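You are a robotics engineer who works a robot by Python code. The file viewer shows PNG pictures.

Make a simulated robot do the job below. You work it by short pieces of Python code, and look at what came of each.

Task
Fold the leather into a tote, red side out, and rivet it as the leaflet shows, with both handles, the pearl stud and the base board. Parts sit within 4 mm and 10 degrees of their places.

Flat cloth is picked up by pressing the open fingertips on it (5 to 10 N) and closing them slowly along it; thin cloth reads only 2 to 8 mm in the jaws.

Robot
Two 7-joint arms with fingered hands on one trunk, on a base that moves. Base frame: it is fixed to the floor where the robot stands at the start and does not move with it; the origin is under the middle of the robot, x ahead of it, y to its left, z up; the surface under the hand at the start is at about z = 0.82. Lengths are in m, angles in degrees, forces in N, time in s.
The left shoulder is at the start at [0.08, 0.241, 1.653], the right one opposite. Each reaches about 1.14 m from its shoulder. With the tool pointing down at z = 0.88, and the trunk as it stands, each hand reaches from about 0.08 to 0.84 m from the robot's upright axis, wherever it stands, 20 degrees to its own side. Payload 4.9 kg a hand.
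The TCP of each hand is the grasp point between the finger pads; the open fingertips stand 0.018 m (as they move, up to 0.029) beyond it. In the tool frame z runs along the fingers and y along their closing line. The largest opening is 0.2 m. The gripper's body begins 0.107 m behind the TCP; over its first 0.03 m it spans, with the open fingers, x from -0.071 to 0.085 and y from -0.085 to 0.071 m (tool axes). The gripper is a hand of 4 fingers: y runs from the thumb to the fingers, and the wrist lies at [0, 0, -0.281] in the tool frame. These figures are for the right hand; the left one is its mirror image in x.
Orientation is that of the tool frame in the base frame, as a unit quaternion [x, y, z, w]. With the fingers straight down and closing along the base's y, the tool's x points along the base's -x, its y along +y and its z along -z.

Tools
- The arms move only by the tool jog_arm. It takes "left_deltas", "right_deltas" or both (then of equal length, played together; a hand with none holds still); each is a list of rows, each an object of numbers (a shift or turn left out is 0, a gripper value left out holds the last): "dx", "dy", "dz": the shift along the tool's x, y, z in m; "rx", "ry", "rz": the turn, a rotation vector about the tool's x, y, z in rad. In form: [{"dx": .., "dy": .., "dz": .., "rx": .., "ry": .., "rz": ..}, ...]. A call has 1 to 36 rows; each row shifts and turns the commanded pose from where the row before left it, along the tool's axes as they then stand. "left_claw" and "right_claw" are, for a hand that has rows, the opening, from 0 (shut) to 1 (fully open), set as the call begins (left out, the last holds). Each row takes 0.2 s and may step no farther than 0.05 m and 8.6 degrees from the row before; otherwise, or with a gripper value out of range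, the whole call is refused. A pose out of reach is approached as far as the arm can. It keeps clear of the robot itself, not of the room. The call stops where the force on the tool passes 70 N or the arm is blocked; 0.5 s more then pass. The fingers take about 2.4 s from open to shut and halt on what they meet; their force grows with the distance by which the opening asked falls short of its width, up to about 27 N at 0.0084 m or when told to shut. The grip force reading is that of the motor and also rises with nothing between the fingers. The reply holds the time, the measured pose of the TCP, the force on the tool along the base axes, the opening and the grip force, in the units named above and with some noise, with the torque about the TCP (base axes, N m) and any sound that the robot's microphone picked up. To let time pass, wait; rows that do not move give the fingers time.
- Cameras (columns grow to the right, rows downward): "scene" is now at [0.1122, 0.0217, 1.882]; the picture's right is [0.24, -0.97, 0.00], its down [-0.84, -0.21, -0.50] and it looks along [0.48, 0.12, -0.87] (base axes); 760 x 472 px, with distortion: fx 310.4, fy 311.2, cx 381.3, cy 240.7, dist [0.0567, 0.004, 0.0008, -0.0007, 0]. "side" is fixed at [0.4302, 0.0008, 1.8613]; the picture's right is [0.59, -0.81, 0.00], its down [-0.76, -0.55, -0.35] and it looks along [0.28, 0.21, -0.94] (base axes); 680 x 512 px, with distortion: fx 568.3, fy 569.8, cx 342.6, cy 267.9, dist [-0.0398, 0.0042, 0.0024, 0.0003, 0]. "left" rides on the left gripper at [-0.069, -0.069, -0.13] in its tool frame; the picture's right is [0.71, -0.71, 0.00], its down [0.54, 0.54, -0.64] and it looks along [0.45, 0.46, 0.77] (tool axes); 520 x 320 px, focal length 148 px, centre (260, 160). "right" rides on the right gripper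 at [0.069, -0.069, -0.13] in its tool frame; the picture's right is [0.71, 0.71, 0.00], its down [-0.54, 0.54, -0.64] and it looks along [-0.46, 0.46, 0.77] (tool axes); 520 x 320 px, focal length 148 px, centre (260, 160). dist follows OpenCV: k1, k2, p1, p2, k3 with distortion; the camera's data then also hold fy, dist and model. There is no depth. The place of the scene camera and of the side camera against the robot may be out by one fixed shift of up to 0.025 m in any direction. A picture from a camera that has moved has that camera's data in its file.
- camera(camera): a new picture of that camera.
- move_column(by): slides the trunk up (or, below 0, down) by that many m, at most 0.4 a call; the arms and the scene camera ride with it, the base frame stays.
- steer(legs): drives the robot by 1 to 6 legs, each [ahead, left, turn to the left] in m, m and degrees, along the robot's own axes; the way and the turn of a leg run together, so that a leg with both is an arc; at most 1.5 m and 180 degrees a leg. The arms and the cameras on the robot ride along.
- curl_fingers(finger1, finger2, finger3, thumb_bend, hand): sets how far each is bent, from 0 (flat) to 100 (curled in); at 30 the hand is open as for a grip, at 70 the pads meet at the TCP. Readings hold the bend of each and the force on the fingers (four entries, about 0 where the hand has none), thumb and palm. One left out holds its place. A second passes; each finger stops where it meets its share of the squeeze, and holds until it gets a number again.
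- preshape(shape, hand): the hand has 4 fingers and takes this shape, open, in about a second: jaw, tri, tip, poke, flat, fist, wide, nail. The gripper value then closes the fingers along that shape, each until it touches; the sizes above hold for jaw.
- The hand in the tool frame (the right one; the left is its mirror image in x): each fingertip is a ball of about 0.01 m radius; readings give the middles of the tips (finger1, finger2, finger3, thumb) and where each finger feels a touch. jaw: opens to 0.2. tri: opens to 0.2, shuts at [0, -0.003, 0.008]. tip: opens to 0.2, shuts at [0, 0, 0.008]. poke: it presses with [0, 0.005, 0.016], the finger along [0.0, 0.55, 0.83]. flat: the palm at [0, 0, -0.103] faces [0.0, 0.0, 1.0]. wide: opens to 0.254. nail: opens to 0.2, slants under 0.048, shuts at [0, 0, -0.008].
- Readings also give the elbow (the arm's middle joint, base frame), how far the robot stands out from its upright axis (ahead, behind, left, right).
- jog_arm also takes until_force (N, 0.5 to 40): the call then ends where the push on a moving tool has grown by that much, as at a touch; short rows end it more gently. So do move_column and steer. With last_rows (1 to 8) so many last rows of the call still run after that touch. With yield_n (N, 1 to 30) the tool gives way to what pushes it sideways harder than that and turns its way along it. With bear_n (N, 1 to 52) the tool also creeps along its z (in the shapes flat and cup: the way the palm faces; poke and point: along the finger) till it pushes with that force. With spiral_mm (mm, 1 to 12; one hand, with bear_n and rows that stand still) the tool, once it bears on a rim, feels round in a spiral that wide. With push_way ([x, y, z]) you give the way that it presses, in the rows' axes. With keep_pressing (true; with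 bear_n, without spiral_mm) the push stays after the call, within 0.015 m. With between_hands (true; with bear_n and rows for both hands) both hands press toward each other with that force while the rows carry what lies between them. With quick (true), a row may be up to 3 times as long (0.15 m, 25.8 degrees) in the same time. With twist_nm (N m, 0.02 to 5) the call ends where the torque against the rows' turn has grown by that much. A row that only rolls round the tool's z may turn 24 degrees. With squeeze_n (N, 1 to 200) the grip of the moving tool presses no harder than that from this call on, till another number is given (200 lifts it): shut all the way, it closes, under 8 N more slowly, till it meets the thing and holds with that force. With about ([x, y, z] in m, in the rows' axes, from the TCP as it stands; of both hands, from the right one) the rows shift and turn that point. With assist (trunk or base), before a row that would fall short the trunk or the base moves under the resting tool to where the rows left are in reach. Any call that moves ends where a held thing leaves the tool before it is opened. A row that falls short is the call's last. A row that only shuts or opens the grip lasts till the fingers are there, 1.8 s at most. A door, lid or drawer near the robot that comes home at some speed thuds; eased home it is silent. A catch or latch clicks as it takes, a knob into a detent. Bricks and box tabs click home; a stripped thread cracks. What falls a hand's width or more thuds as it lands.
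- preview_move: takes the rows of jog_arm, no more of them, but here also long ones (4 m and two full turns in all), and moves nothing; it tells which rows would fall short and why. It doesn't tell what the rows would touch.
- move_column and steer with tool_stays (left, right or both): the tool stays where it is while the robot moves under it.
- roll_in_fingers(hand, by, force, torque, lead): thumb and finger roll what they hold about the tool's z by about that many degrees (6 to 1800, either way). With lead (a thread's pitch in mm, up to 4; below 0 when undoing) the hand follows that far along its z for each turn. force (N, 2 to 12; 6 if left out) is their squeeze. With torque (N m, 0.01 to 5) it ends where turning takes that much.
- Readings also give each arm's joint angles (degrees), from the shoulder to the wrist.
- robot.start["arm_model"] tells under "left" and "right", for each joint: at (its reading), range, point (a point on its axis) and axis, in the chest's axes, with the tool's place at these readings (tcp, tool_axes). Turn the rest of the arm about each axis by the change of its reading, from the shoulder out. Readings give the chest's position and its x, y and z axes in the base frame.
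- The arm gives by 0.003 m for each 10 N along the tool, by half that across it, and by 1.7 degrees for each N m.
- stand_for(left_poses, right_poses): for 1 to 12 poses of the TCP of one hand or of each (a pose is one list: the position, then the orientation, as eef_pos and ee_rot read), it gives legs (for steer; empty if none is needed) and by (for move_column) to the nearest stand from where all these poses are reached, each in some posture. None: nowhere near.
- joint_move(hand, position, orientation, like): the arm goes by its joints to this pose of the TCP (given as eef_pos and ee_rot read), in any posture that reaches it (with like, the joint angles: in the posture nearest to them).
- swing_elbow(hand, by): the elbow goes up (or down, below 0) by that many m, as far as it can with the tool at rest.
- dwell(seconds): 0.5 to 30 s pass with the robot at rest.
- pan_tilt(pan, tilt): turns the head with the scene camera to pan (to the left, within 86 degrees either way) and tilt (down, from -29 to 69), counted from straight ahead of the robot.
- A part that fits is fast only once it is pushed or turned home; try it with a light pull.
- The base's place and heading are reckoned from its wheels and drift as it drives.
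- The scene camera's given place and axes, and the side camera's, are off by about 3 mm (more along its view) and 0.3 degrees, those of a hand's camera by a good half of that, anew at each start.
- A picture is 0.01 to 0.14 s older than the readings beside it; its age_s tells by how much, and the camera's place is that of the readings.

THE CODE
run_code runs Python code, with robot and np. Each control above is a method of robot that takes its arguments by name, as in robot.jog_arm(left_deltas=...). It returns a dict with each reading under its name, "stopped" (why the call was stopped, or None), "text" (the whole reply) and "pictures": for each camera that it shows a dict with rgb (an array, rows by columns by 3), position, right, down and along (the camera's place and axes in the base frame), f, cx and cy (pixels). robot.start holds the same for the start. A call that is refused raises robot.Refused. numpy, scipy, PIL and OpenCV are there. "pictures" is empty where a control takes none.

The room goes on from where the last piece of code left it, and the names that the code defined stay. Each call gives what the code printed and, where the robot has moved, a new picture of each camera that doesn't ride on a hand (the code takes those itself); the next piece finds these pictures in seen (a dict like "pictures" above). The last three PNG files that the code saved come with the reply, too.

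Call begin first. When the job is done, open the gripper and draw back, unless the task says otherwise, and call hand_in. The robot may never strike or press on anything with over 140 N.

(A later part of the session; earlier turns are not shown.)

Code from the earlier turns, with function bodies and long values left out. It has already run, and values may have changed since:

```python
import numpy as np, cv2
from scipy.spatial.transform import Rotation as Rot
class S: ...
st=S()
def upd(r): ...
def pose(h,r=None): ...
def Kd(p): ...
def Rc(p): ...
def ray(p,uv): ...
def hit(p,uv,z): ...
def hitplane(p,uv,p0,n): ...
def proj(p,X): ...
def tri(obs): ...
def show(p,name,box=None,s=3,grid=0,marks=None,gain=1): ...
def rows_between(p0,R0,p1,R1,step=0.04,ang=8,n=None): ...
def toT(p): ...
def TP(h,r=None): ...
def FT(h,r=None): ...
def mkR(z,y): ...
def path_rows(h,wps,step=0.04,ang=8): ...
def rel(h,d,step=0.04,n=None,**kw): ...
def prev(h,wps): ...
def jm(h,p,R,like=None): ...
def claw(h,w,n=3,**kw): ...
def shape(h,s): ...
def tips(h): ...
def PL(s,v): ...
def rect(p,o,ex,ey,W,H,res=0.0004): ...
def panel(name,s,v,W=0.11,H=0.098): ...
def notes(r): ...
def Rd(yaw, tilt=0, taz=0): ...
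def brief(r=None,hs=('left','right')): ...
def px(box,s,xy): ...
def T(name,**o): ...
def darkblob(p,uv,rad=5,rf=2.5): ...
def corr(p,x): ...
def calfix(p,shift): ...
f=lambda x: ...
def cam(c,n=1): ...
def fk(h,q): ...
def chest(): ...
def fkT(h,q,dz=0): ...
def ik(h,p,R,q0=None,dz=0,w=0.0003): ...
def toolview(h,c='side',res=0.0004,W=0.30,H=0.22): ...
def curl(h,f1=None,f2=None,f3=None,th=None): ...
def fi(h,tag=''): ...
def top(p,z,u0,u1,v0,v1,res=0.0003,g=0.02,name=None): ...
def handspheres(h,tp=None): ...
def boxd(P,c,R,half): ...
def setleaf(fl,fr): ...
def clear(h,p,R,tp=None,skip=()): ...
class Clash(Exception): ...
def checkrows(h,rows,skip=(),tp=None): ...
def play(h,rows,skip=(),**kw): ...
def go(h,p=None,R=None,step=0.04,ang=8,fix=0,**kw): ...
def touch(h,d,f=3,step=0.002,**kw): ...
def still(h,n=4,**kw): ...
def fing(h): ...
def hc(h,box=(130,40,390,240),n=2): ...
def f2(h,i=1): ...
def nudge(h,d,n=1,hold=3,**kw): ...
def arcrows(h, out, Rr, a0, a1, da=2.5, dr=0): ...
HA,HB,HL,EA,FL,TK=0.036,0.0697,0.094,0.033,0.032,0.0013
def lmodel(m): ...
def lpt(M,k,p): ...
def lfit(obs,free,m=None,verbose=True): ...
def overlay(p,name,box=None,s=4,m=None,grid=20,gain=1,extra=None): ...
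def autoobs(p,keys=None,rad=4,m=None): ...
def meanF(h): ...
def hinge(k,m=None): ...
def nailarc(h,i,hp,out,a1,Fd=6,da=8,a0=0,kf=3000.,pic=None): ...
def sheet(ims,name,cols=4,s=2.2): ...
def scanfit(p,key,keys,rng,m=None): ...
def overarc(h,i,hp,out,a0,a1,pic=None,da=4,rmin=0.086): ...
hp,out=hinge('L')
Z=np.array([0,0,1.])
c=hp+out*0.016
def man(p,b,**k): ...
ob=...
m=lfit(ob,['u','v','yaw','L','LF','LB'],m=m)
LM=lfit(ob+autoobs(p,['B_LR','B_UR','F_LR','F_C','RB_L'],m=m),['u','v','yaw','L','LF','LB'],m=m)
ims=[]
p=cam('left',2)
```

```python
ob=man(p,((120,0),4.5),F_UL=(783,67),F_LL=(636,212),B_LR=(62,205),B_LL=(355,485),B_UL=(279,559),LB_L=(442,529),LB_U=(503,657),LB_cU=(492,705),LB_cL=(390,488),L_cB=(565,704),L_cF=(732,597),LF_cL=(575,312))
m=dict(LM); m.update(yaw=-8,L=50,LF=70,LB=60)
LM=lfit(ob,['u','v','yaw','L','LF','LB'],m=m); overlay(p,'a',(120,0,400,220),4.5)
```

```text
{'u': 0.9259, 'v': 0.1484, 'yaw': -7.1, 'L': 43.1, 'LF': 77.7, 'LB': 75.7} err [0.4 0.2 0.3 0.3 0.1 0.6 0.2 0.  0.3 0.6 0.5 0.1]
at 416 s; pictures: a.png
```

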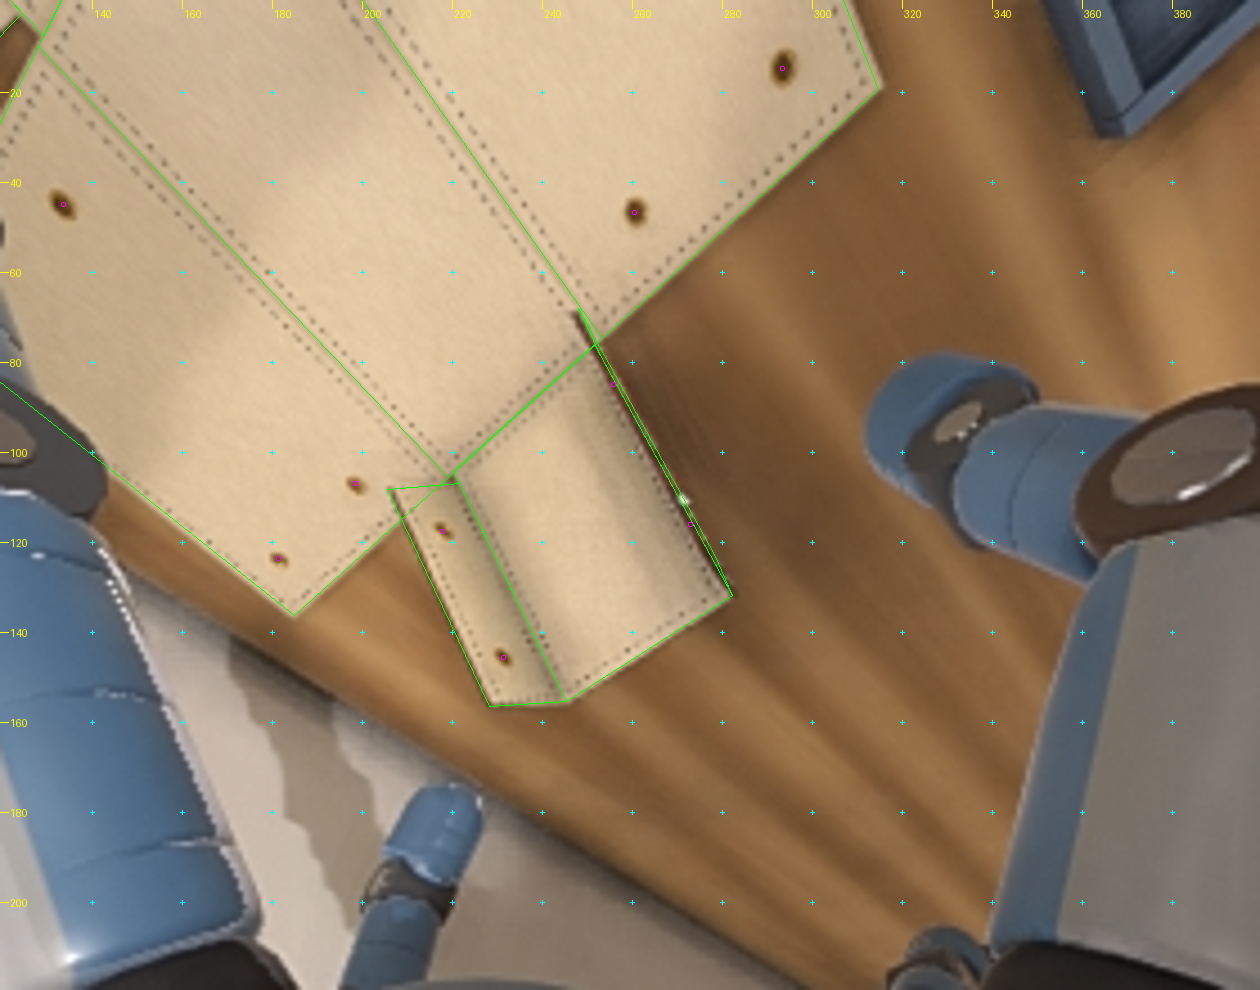

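```python
def axes(m=None):
    m=m or LM; R0=Rot.from_euler('z',m['yaw'],degrees=True); a,b,c=R0.as_matrix().T; return np.array([m['u'],m['v'],m['z']]),a,b
def holdright(P,R,f=10):
    P=np.array([P[0],P[1],0.8235])-R.apply([0,0,0.016]); go('right',P+[0,0,0.03],R,fix=1)
    touch('right',(0,0,-0.04),3,0.002); still('right',6,bear_n=f,keep_pressing=True)
o,a,b=axes()
holdright(o-b*0.115,Rd(-45,25,45),10); fing('right')
shape('left','poke'); shape('left','poke')
hp,out=hinge('L'); Rp=Rd(45)
def ptip(P,R): return np.array(P)-R.apply([0,0,0.008])
def endpt(hp,out,s,th,off=0.0115):
    t=np.radians(th); return hp+s*(out*np.cos(t)+Z*np.sin(t))+off*(-out*np.sin(t)+Z*np.cos(t))
go('left',ptip(endpt(hp,out,0.07,43)+[0,0,0.05],Rp),Rp,fix=1)
play('left',path_rows('left',[(ptip(endpt(hp,out,0.07,t),Rp),Rp) for t in (50,40,30,20,10,4)],step=0.005))
r=touch('left',(0,0,-0.008),2,0.001); still('left',8); fing('left')
rel('left',(0,0,0.075),step=0.01)
shape('left','tip'); claw('left',0.10,n=8)
c=hp+out*0.052
go('left',[c[0],c[1],0.90],Rd(-90+LM['yaw']),fix=1)
p=cam('left',2); LM['L']=3; overlay(p,'a',(150,40,370,220),5)
```

```text
Traceback (most recent call last):
  File "code53", line 8, in <module>
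    holdright(o-b*0.115,Rd(-45,25,45),10); fing('right')
    ~~~~~~~~~^^^^^^^^^^^^^^^^^^^^^^^^^^^^
  File "code53", line 6, in holdright
    touch('right',(0,0,-0.04),3,0.002); still('right',6,bear_n=f,keep_pressing=True)
    ~~~~~^^^^^^^^^^^^^^^^^^^^^^^^^^^^^
  File "code27", line 3, in touch
    r=rel(h,d,step=step,until_force=f,**kw); return r
Clash: right row 20/21: table -0.0127 at [0.908  0.0305 0.8269]
at 417 s; pictures: scene, side
```

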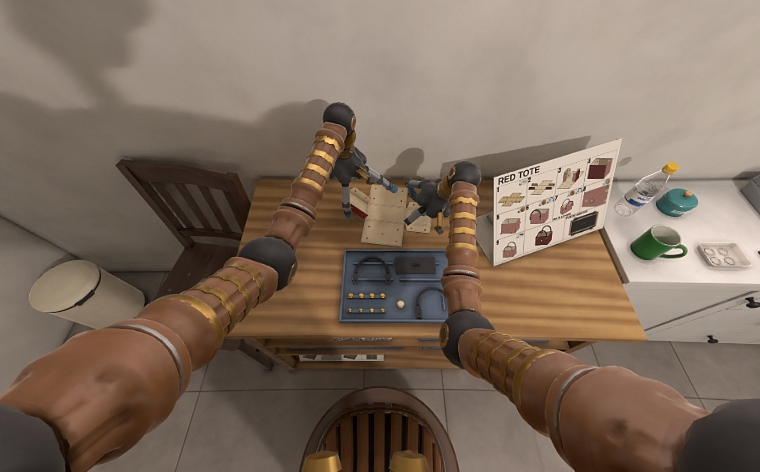

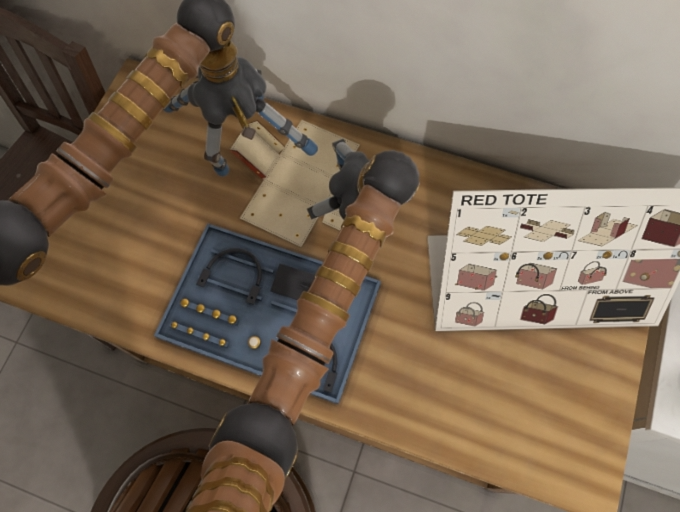

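```python
def touch(h,d,f=3,step=0.002,skip=('table',),**kw):
    return rel(h,d,step=step,until_force=f,skip=skip,**kw)
def notes(r):
    known=('t:','left_','right_','trunk travel','robot x','stands out','chest ','head pan','right joints allow','left joints allow')
    for l in r['text'].split('\n'):
        if l.strip() and not l.startswith(known): print('  >>'+l.replace('the force on the tool changed by as much as was asked; the commanded pose now lies on the row\'s line, as far along as the tool got','touch'))
touch('right',(0,0,-0.04),3,0.002); still('right',6,bear_n=10,keep_pressing=True); fing('right')
rel('left',(0,0,0.02))
shape('left','poke'); shape('left','poke')
hp,out=hinge('L'); Rp=Rd(45)
def ptip(P,R): return np.array(P)-R.apply([0,0,0.008])
def endpt(hp,out,s,th,off=0.0115):
    t=np.radians(th); return hp+s*(out*np.cos(t)+Z*np.sin(t))+off*(-out*np.sin(t)+Z*np.cos(t))
Rp=Rd(-7)
go('left',None,Rp)
go('left',ptip(endpt(hp,out,0.075,43)+[0,0,0.04],Rp),Rp,fix=1)
play('left',path_rows('left',[(ptip(endpt(hp,out,0.075,t),Rp),Rp) for t in (50,40,30,20,10,4)],step=0.005))
r=touch('left',(0,0,-0.008),2,0.001); still('left',8); fing('left')
rel('left',(0,0,0.085),step=0.01)
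c=hp+out*0.052
go('left',[c[0],c[1],0.925],Rd(-90+LM['yaw']),fix=1)
shape('left','tip'); claw('left',0.10,n=8)
p=cam('left',2); LM['L']=3; overlay(p,'a',(150,40,370,220),5)
```

```text
>>stopped in row 18 (right hand): touch
  ff [0.0, 0.0, 0.0, 0.0, 8.3, 0.1] w 0.0 gf 0.0 meanF [-1.3 -1.4  5.8] p [0.9134 0.0346 0.8396] tips [[0.9227, 0.0449, 0.8894], [0.9169, 0.0379, 0.8342]] touch [None, None, None, [0.918, 0.0423, 0.8227]]
  ff [0.0, 0.1, 0.0, 0.0, 2.0, 0.0] w 0.0001 gf 0.0 meanF [0.4 0.6 1.7] p [0.9451 0.2919 0.8411] tips [[0.9497, 0.3258, 0.8798], [0.9452, 0.2923, 0.8325]] touch [None, None, None, [0.9444, 0.291, 0.8223]]
at 451 s; pictures: scene, side, a.png
```

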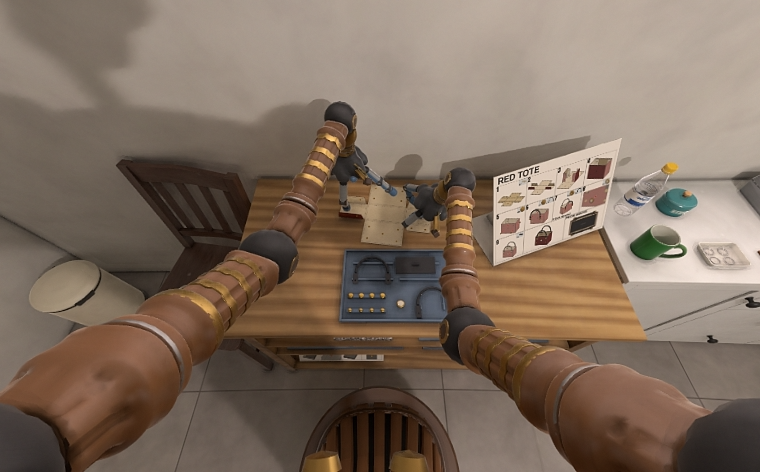

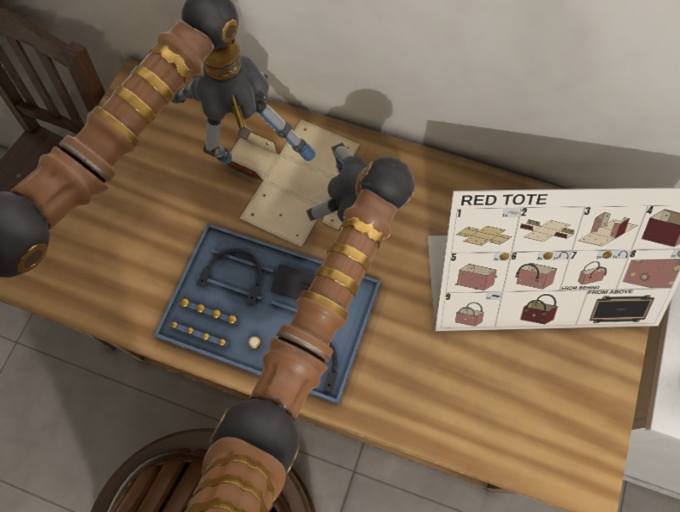

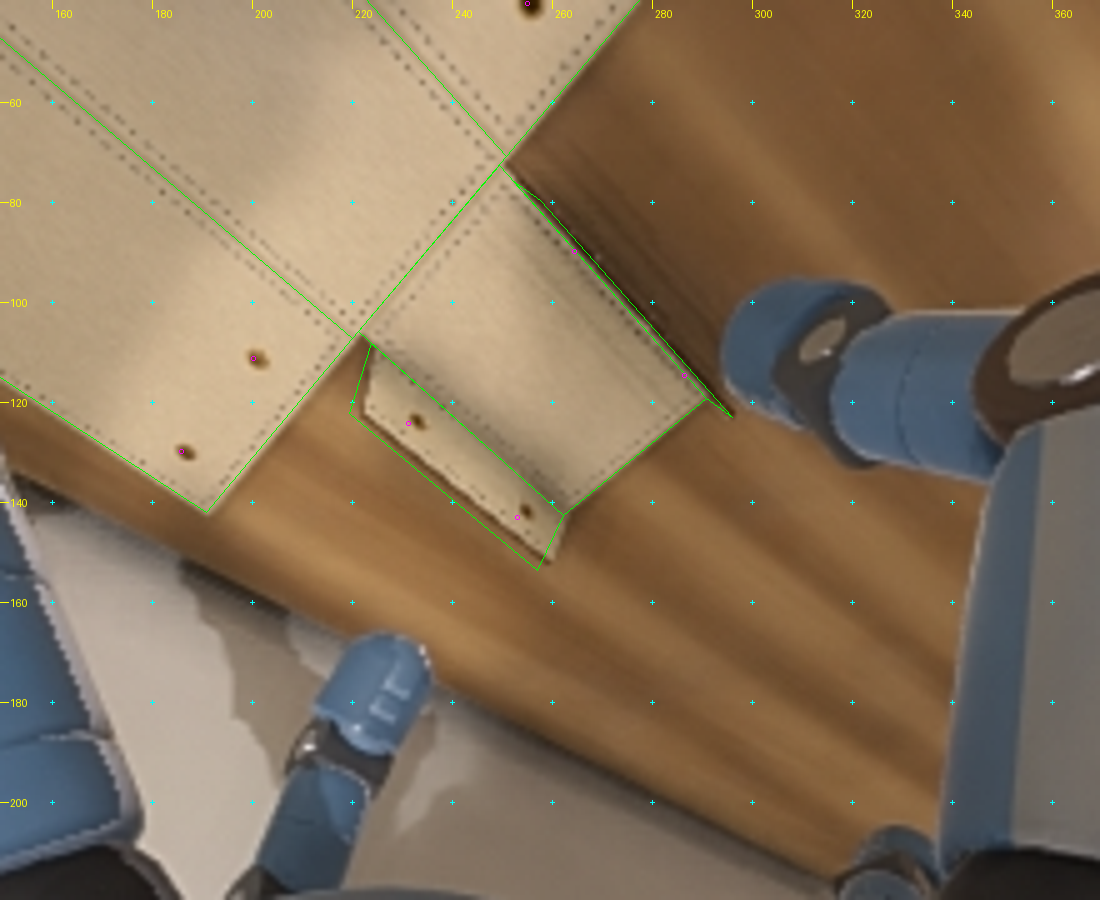

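```python
LM=lfit(autoobs(p,['F_LL','F_UL','B_LL','B_UL','B_LR'])+man(p,((150,40),5),LB_L=(417,422),LB_U=(526,511),L_cB=(565,516),L_cF=(707,401)),['u','v','yaw','L','LB'])
hp,out=hinge('L'); c=hp+out*0.052
go('left',[c[0],c[1],0.856],Rd(-90+LM['yaw']),fix=2,step=0.02); print(clear('left',*TP('left'))['other'])
ims=[]
for w in (0.075,0.06,0.05):
    claw('left',w,n=6,squeeze_n=200); fing('left'); ims.append(hc('left',(180,80,340,210)))
sheet(ims,'a',3,3.5)
p=cam('left',2); m=dict(LM); m.update(LF=112,LB=112); overlay(p,'b',(180,80,340,210),6,m=m)
```

```text
{'u': 0.9256, 'v': 0.1494, 'yaw': -7.0, 'L': 2.0, 'LB': 82.0} err [0.5 0.2 0.3 0.  0.4 0.5 0.3 0.7]
0.05059455354182499
  ff [0.0, 4.7, 0.0, 0.0, 0.4, 0.0] w 0.0434 gf 2.3 meanF [-1.   0.2  2.6] p [0.9412 0.2699 0.8575] tips [[0.9586, 0.2682, 0.8568], [0.9141, 0.2737, 0.8507]] touch [None, [0.9596, 0.2701, 0.8481], None, [0.9219, 0.272, 0.8456]]
  >>stopped in row 5 (left hand): the held thing left the tool; the commanded pose is now the measured one
  ff [0.1, 0.1, 0.0, 0.0, 0.2, 0.0] w 0.0607 gf 0.1 meanF [-2.1  0.3  6.6] p [0.9413 0.2684 0.8561] tips [[0.9813, 0.2632, 0.8488], [0.9005, 0.2731, 0.8472]] touch []
  ff [0.0, 0.1, 0.0, 0.0, 0.4, 0.1] w 0.0498 gf 0.0 meanF [-0.6  0.   0.1] p [0.9412 0.2684 0.8561] tips [[0.9756, 0.2646, 0.8484], [0.9065, 0.2733, 0.8481]] touch [None, None, None, [0.916, 0.2714, 0.8448]]
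at 460 s; pictures: scene, side, a.png, b.png
```

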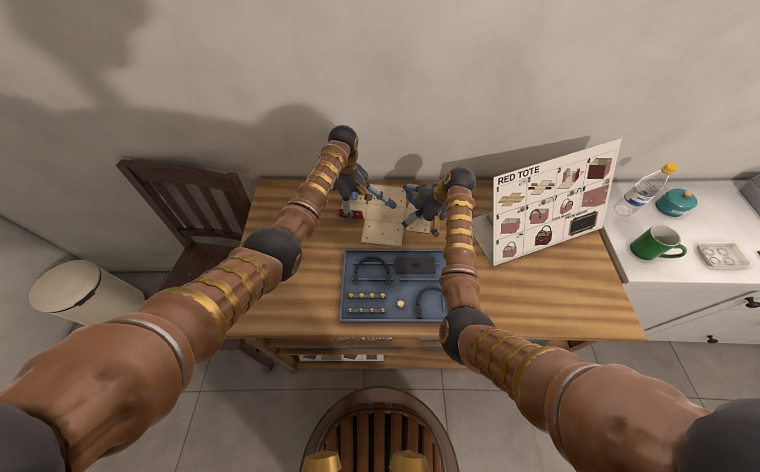

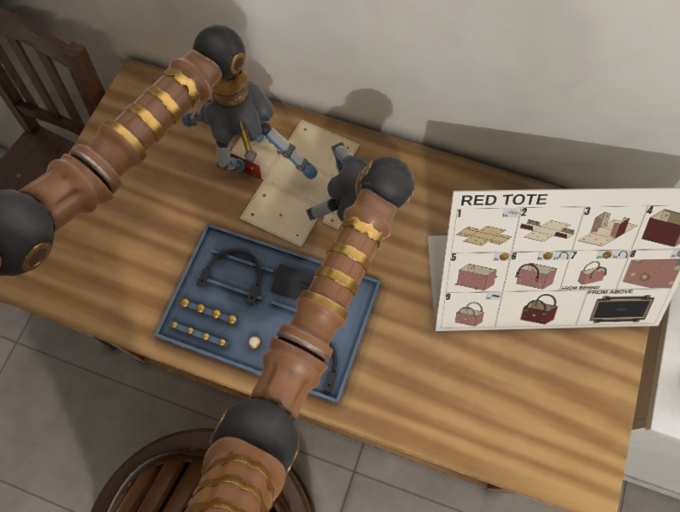

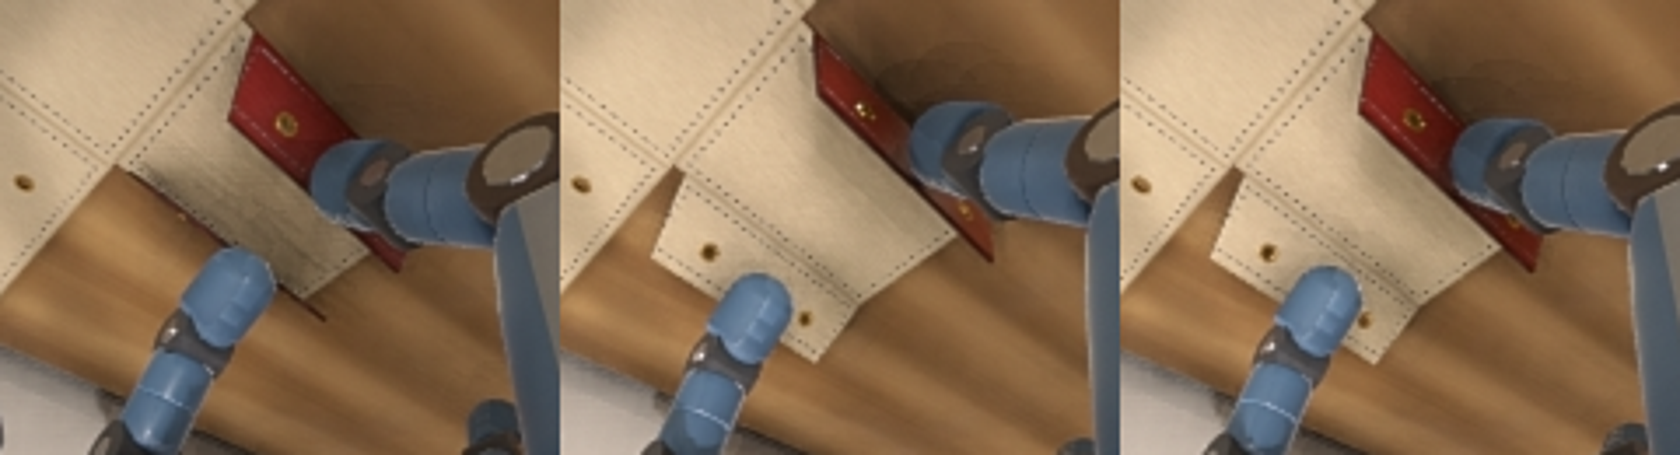

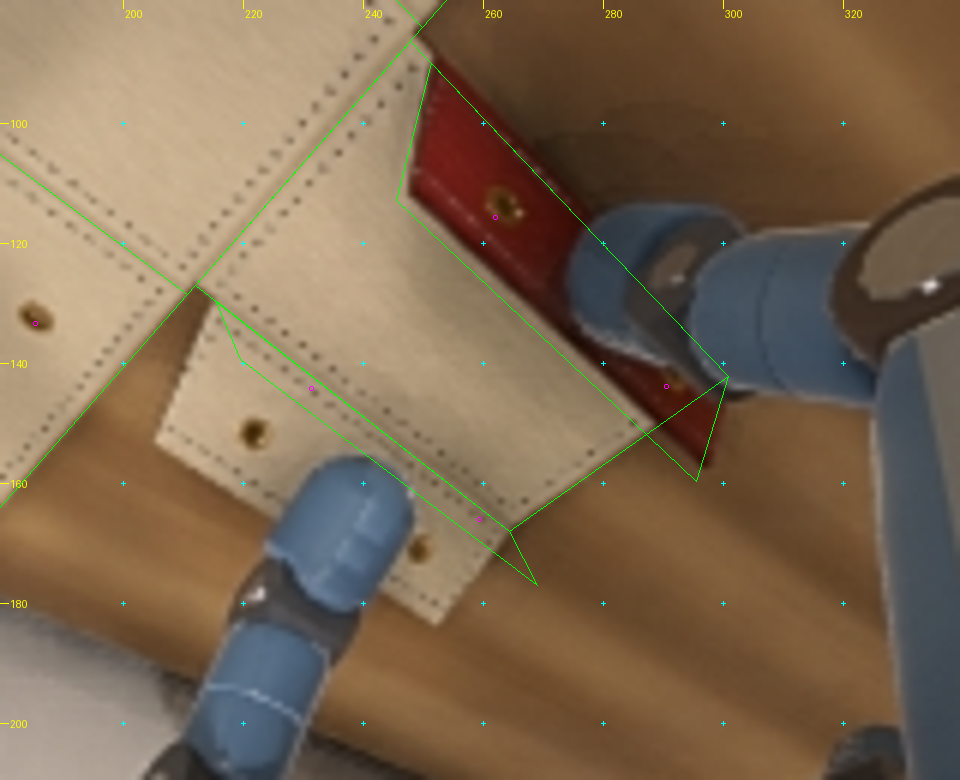

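```python
rel('left',(0,0,0.04),step=0.01); claw('left',0.15,n=8); upd(robot.dwell(seconds=1))
p=cam('left',2); m=dict(LM); m.update(LF=95,LB=40); overlay(p,'a',(170,50,340,190),6,m=m)
```

```text
at 469 s; pictures: scene, side, a.png
```

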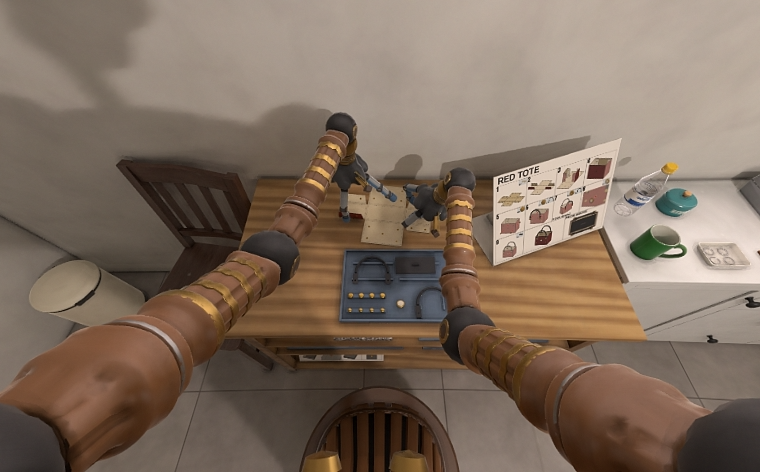

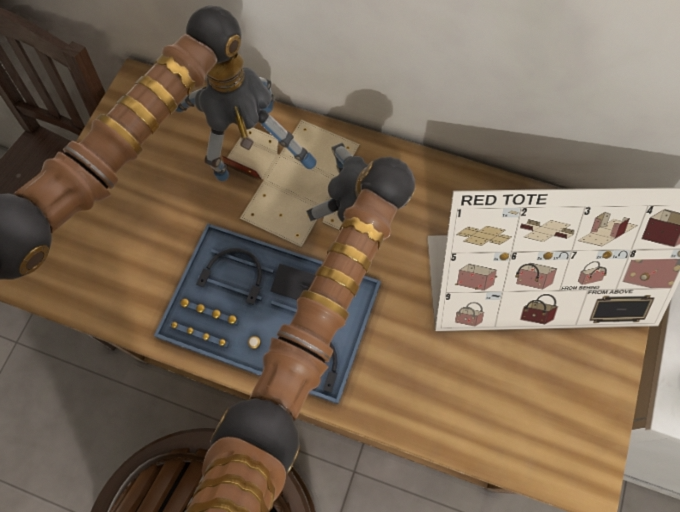

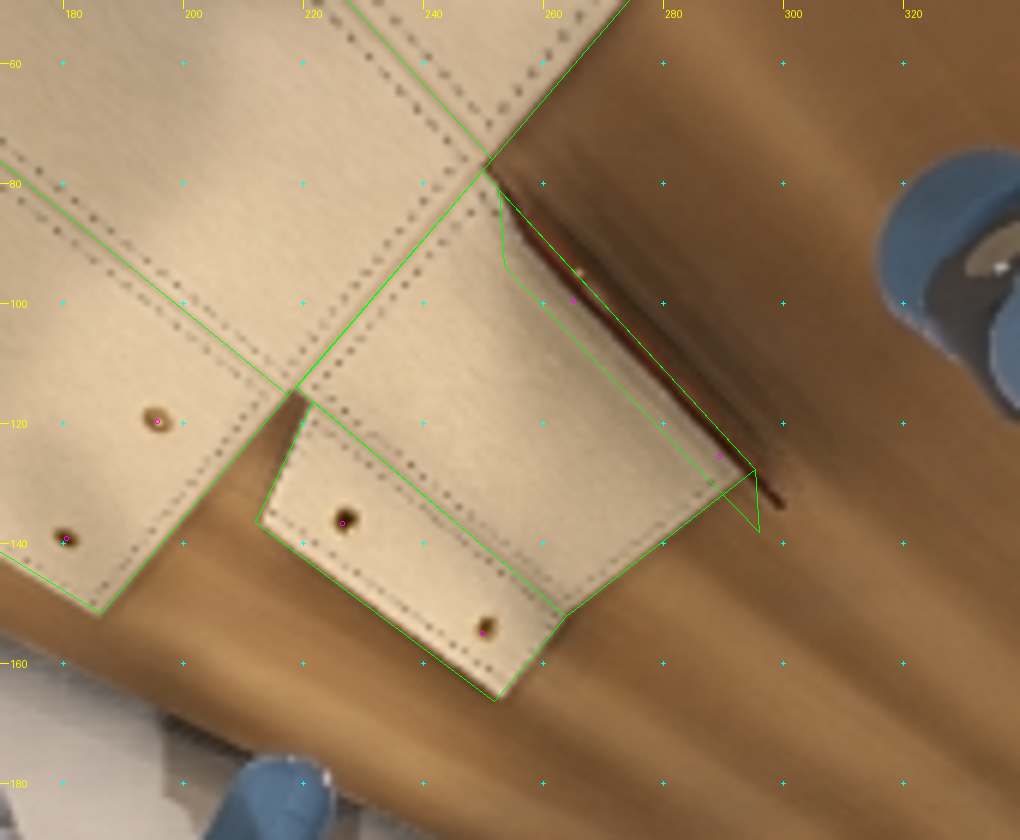

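```python
b_=((170,50),6)
LM=lfit(autoobs(p,['F_LL','F_UL','B_LL','B_UL','B_LR'])+man(p,b_,LB_L=(346,519),LB_U=(486,627),LF_cU=(783,507),LF_cL=(526,239),L_cB=(566,616)),['u','v','yaw','L','LB','LF'],m=m)
def flappath(phi):
    t=np.radians(phi)
    return np.array([0.032*np.cos(t)+0.011,0.032*np.sin(t)-0.004]) if phi<=90 else np.array([0.028*np.cos(t)+0.0115*np.sin(t),0.028*np.sin(t)-0.0115*np.cos(t)-0.001])
def flappush(h,i,end,side_,phi0,phi1,R,hold=8,s=0.052,pic=None):
    hp,out=hinge(end); o,a,b=axes(); d=a*(1 if side_=='B' else -1)
    off=R.apply(np.array(st.r[h+'_fingertips'][i]))
    W=lambda xy: hp+out*s+d*(EA+xy[0])+Z*(xy[1])-off
    st0=flappath(phi0)+[0.008,0]; st0[1]=max(st0[1],0.0115)
    go(h,W(st0+[0,0.03]),R,fix=1); go(h,W(st0),R,fix=1,step=0.02)
    ph=list(np.arange(phi0,phi1,6))+[phi1]
    pts=[np.array([flappath(f)[0],max(0.0115,flappath(f)[1])]) for f in ph]
    play(h,path_rows(h,[(W(x),R) for x in pts],step=0.005)+[dict(dx=0)]*hold); f2(h,i)
    p=cam(h)
    play(h,path_rows(h,[(W(x),R) for x in (flappath(100),flappath(90)+[0.004,0],flappath(90)+[0.022,0])],step=0.004))
    rel(h,(0,0,0.035)); return p
still('right',5,bear_n=16,keep_pressing=True)
pp=flappush('left',1,'L','B',44,125,Rd(-90+LM['yaw']))
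m=dict(LM); m.update(LB=125); overlay(pp,'a',(130,80,300,220),6,m=m)
p=cam('left',2); m.update(LB=88); overlay(p,'b',(150,50,320,190),6,m=m)
```

```text
{'u': 0.9255, 'v': 0.1486, 'yaw': -6.7, 'L': 1.0, 'LB': 45.1, 'LF': 86.5} err [0.2 0.1 0.  0.2 0.4 0.4 0.2 0.5]
  tip [0.9662 0.2676 0.8509] touch-tip [-8.1  0.5 -3.7] ff [0.0, 0.5, 0.0, 0.0, 0.1, 0.0] F [ 0.9 -0.1 -0. ] w 0.1476
at 482 s; pictures: scene, side, a.png, b.png
```

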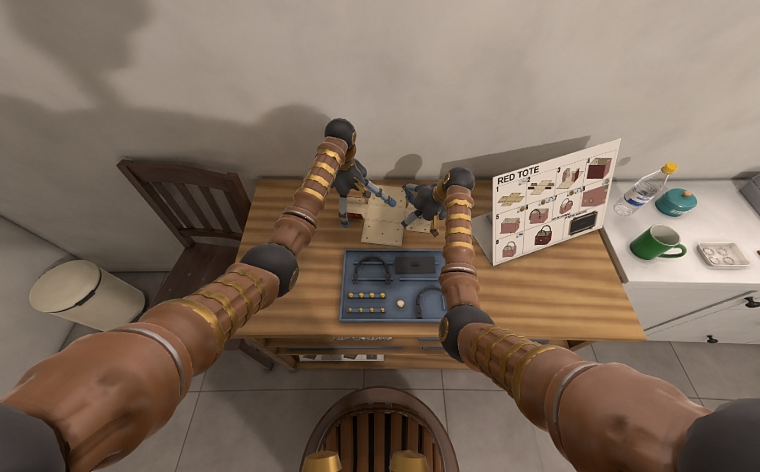

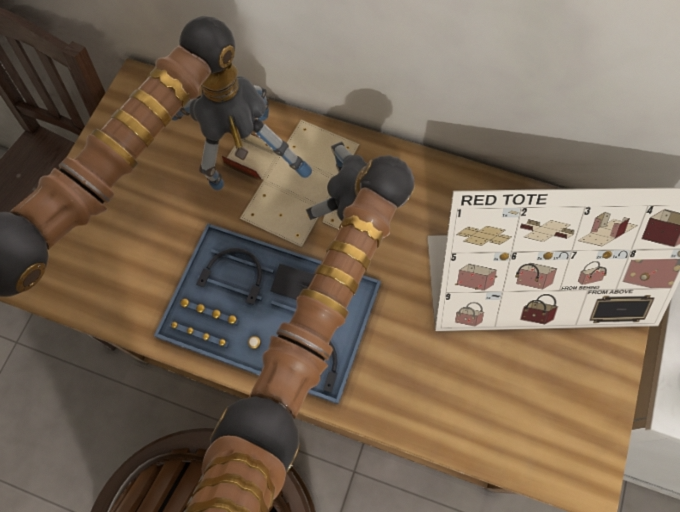

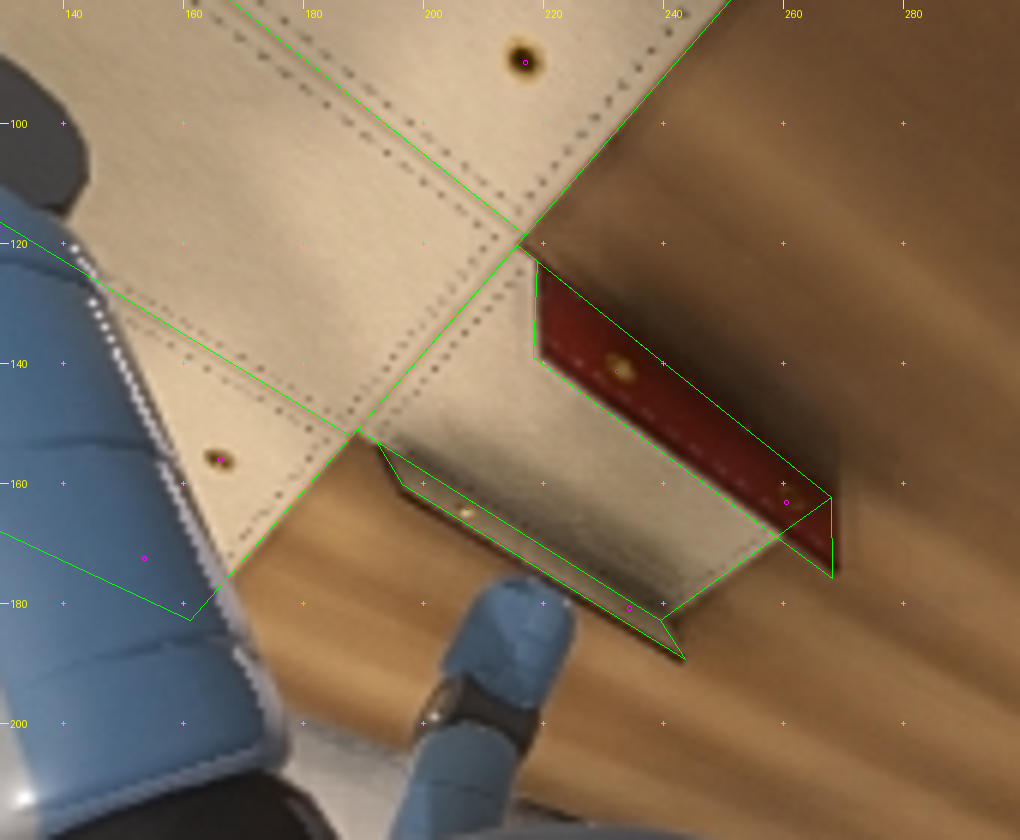

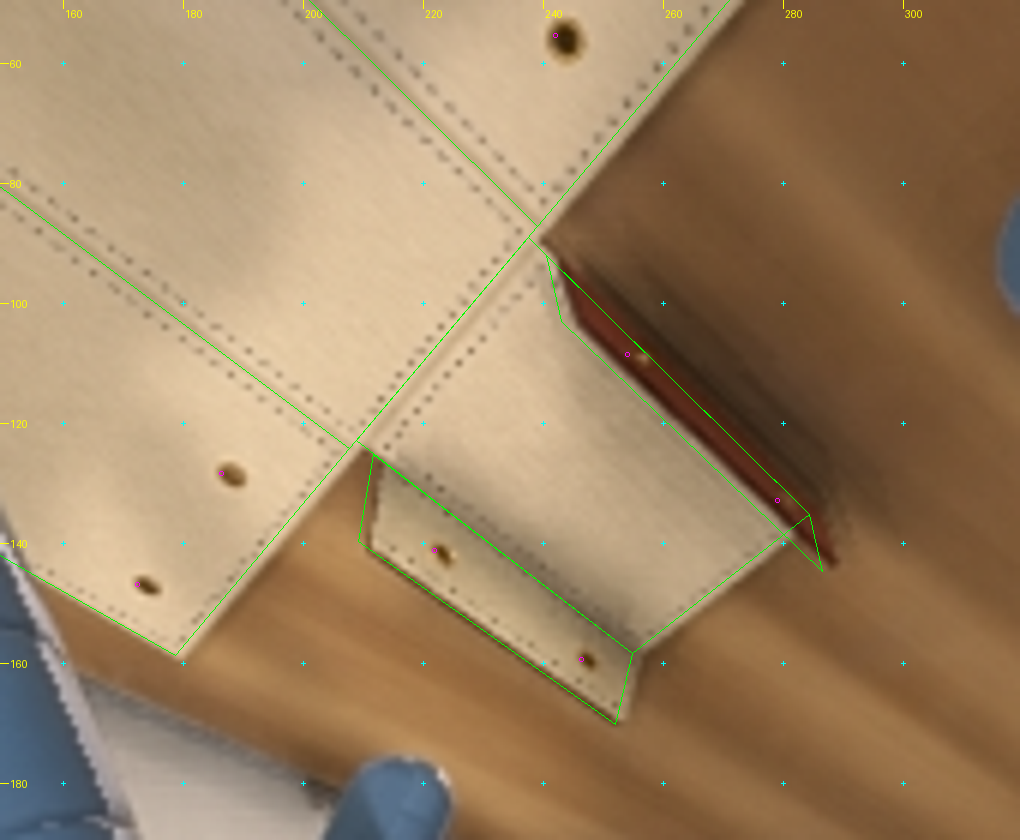

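```python
LM.update(LB=87,LF=85)
rel('left',(0,0.04,0.03)); 
still('right',6,bear_n=4)
rel('right',(0.017,0,0),step=0.002,bear_n=4)
rel('right',(0,0,0.04)); go('right',(0.89,0.02,0.92),Rd(-20))
shape('right','nail'); claw('right',0.044,n=8)
shape('left','poke')
go('right',(0.925,0.02,0.89),Rd(0))
p=cam('right',2); show(p,'a',(120,0,400,220),4.5,grid=20); s_=cam('side',2)
m=dict(LM); m.update(u=0.933,yaw=-2.5); overlay(p,'b',(120,0,400,220),4.5,m=m)
```

```text
at 498 s; pictures: scene, side, a.png, b.png
```

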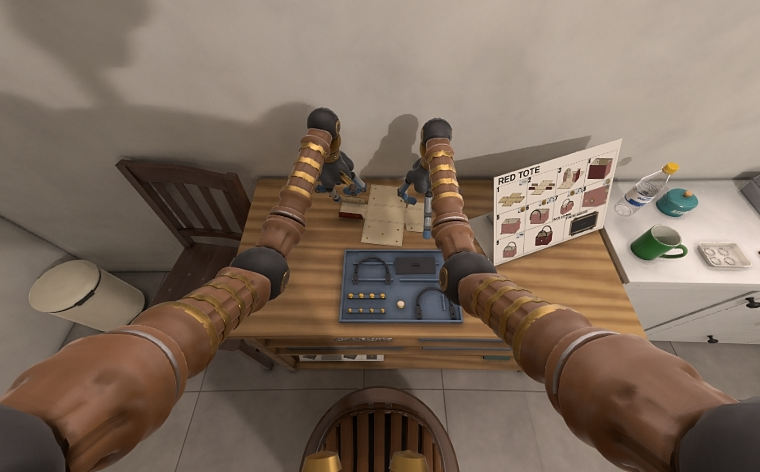

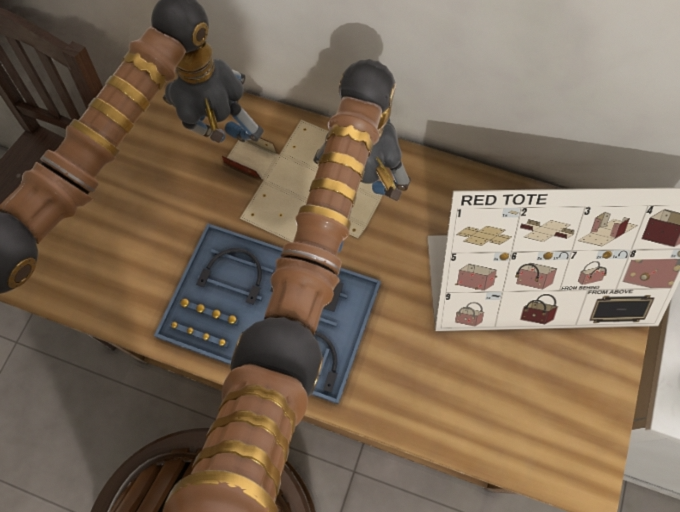

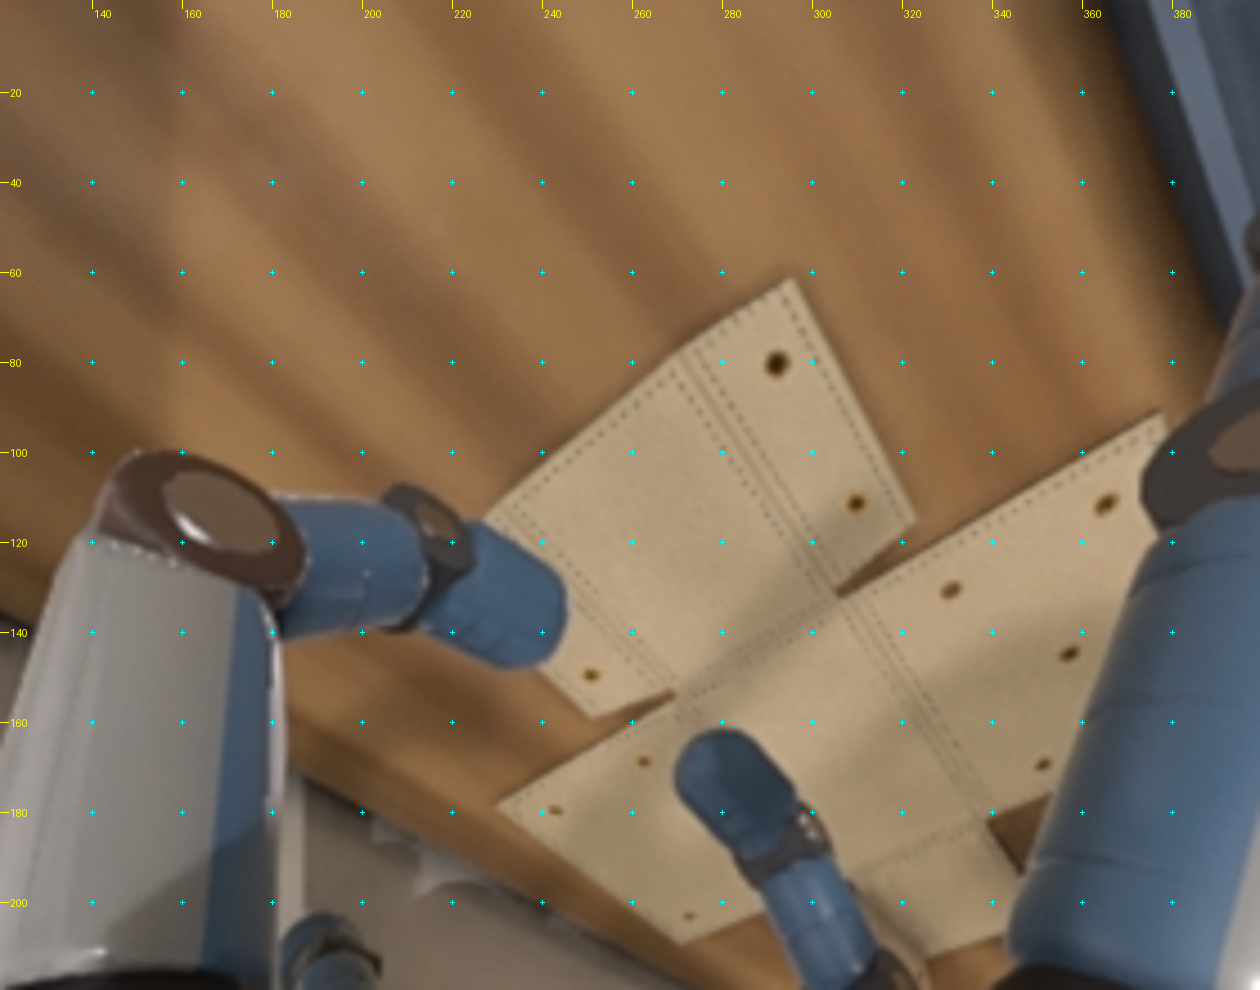

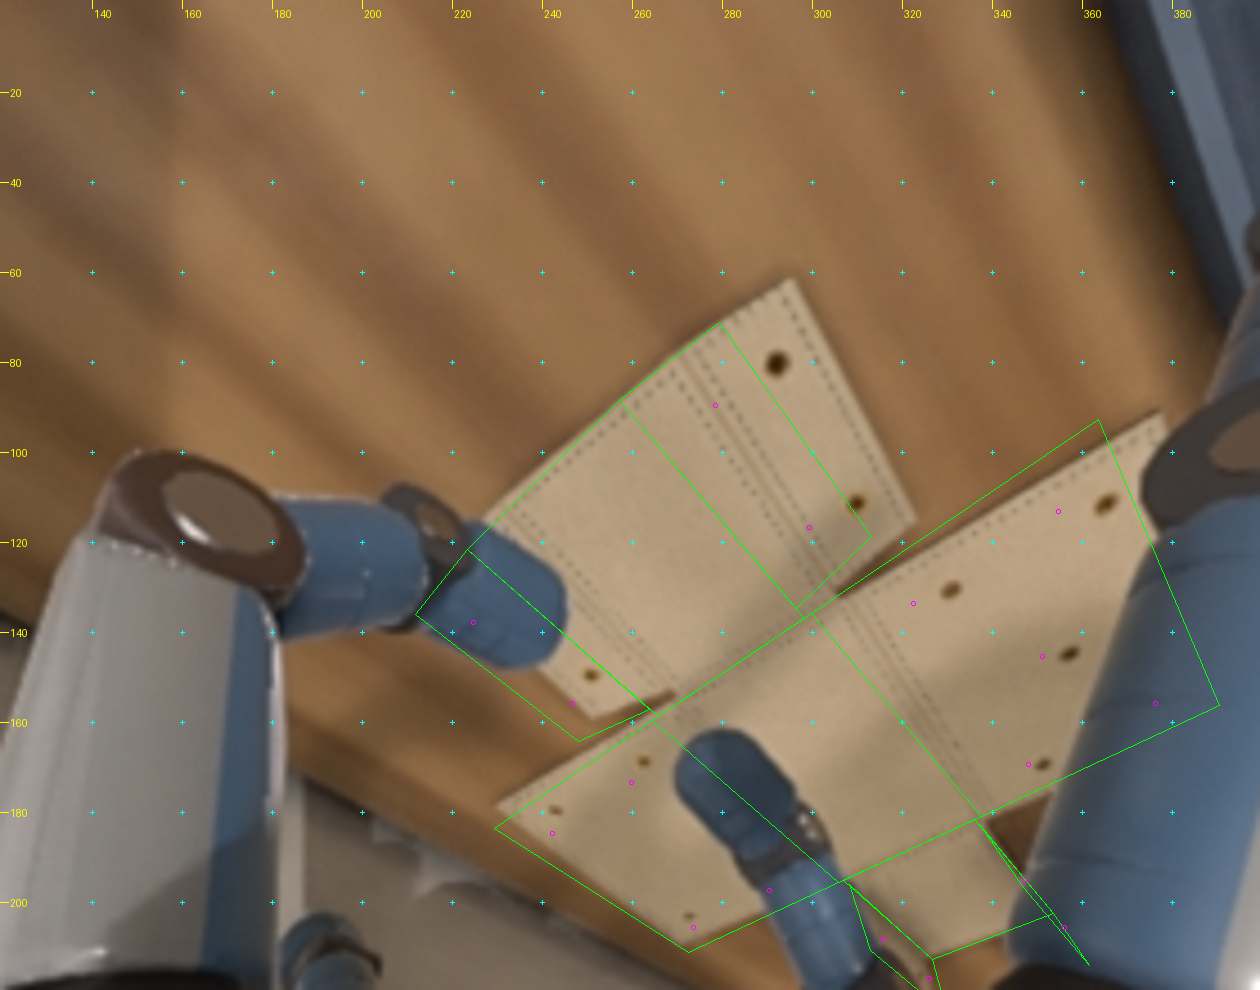

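```python
LM=lfit(man(p,((120,0),4.5),RF_U=(777,363),RF_L=(856,503),RB_L=(591,675),F_LR=(951,590),F_UR=(1105,504),F_C=(1069,654),F_LL=(1043,764),B_LR=(644,762),B_UR=(555,810)),['u','v','yaw'])
o,a,b=axes(); hp,out=hinge('R')
def holdwith(h,P,R,f=10):
    P=np.array([P[0],P[1],0.8235])-R.apply([0,0,0.016]); go(h,P+[0,0,0.05],R); go(h,P+[0,0,0.012],R,fix=1)
    touch(h,(0,0,-0.022),3,0.002); still(h,6,bear_n=f,keep_pressing=True)
go('left',(0.93,0.31,0.93),Rd(180-7-180,0,0))
Rlh=Rd(LM['yaw']+45,25,-45)
holdwith('left',o+b*0.135+a*0.008,Rlh,16); fing('left')
Rn=Rd(LM['yaw'],5,90+LM['yaw'])
c=hp+out*(0.094+0.022-0.032)+a*0.023
print(clear('right',np.r_[c[:2],0.824],Rn))
go('right',np.r_[c[:2],0.834],Rn,fix=1)
r=touch('right',(0,0,-0.016),2,0.001); r=still('right',4,bear_n=2); f2('right',3)
r=touch('right',-out*0.022,5,0.001); still('right',3); f2('right',3)
show(hc('right'),'a',s=4)
```

```text
{'u': 0.9251, 'v': 0.1476, 'yaw': -6.7} err [0.3 0.1 0.3 0.1 0.1 0.2 0.3 0.1 0.2]
  >>stopped in row 8 (left hand): touch
  ff [0.0, 0.0, 0.0, 0.0, 16.9, 0.0] w 0.0 gf 0.0 meanF [-1.9 -0.6 14.9] p [0.9446 0.287  0.8391] tips [[0.9132, 0.3217, 0.8604], [0.9461, 0.2851, 0.831]] touch [None, None, None, [0.9464, 0.2771, 0.8219]]
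{'wall': 0.015850616267846167, 'table': -0.0007217093643360952, 'tray': 0.00534992787141326, 'chairback': 0.5700333507597537, 'cabinet': 0.5082526978239595, 'leaflet': 0.06709040863435808, 'leafbase': 0.049728560637734176, 'other': 0.17413757922413467}
  >>stopped in row 13 (right hand): touch
  tip [ 0.9244 -0.042   0.8308] touch-tip [  0.2   0.8 -10.3] ff [0.0, 0.0, 0.0, 0.0, 1.8, 0.0] F [ 0.1 -0.5  2. ] w 0.0434
  >>stopped in row 21 (right hand): touch
  tip [ 0.9268 -0.0243  0.8305] touch-tip [-1.1  3.8 -8.6] ff [0.0, 0.0, 0.1, 0.0, 6.2, 0.0] F [-0.9 -3.3  3.3] w 0.046
at 520 s; pictures: scene, side, a.png
```

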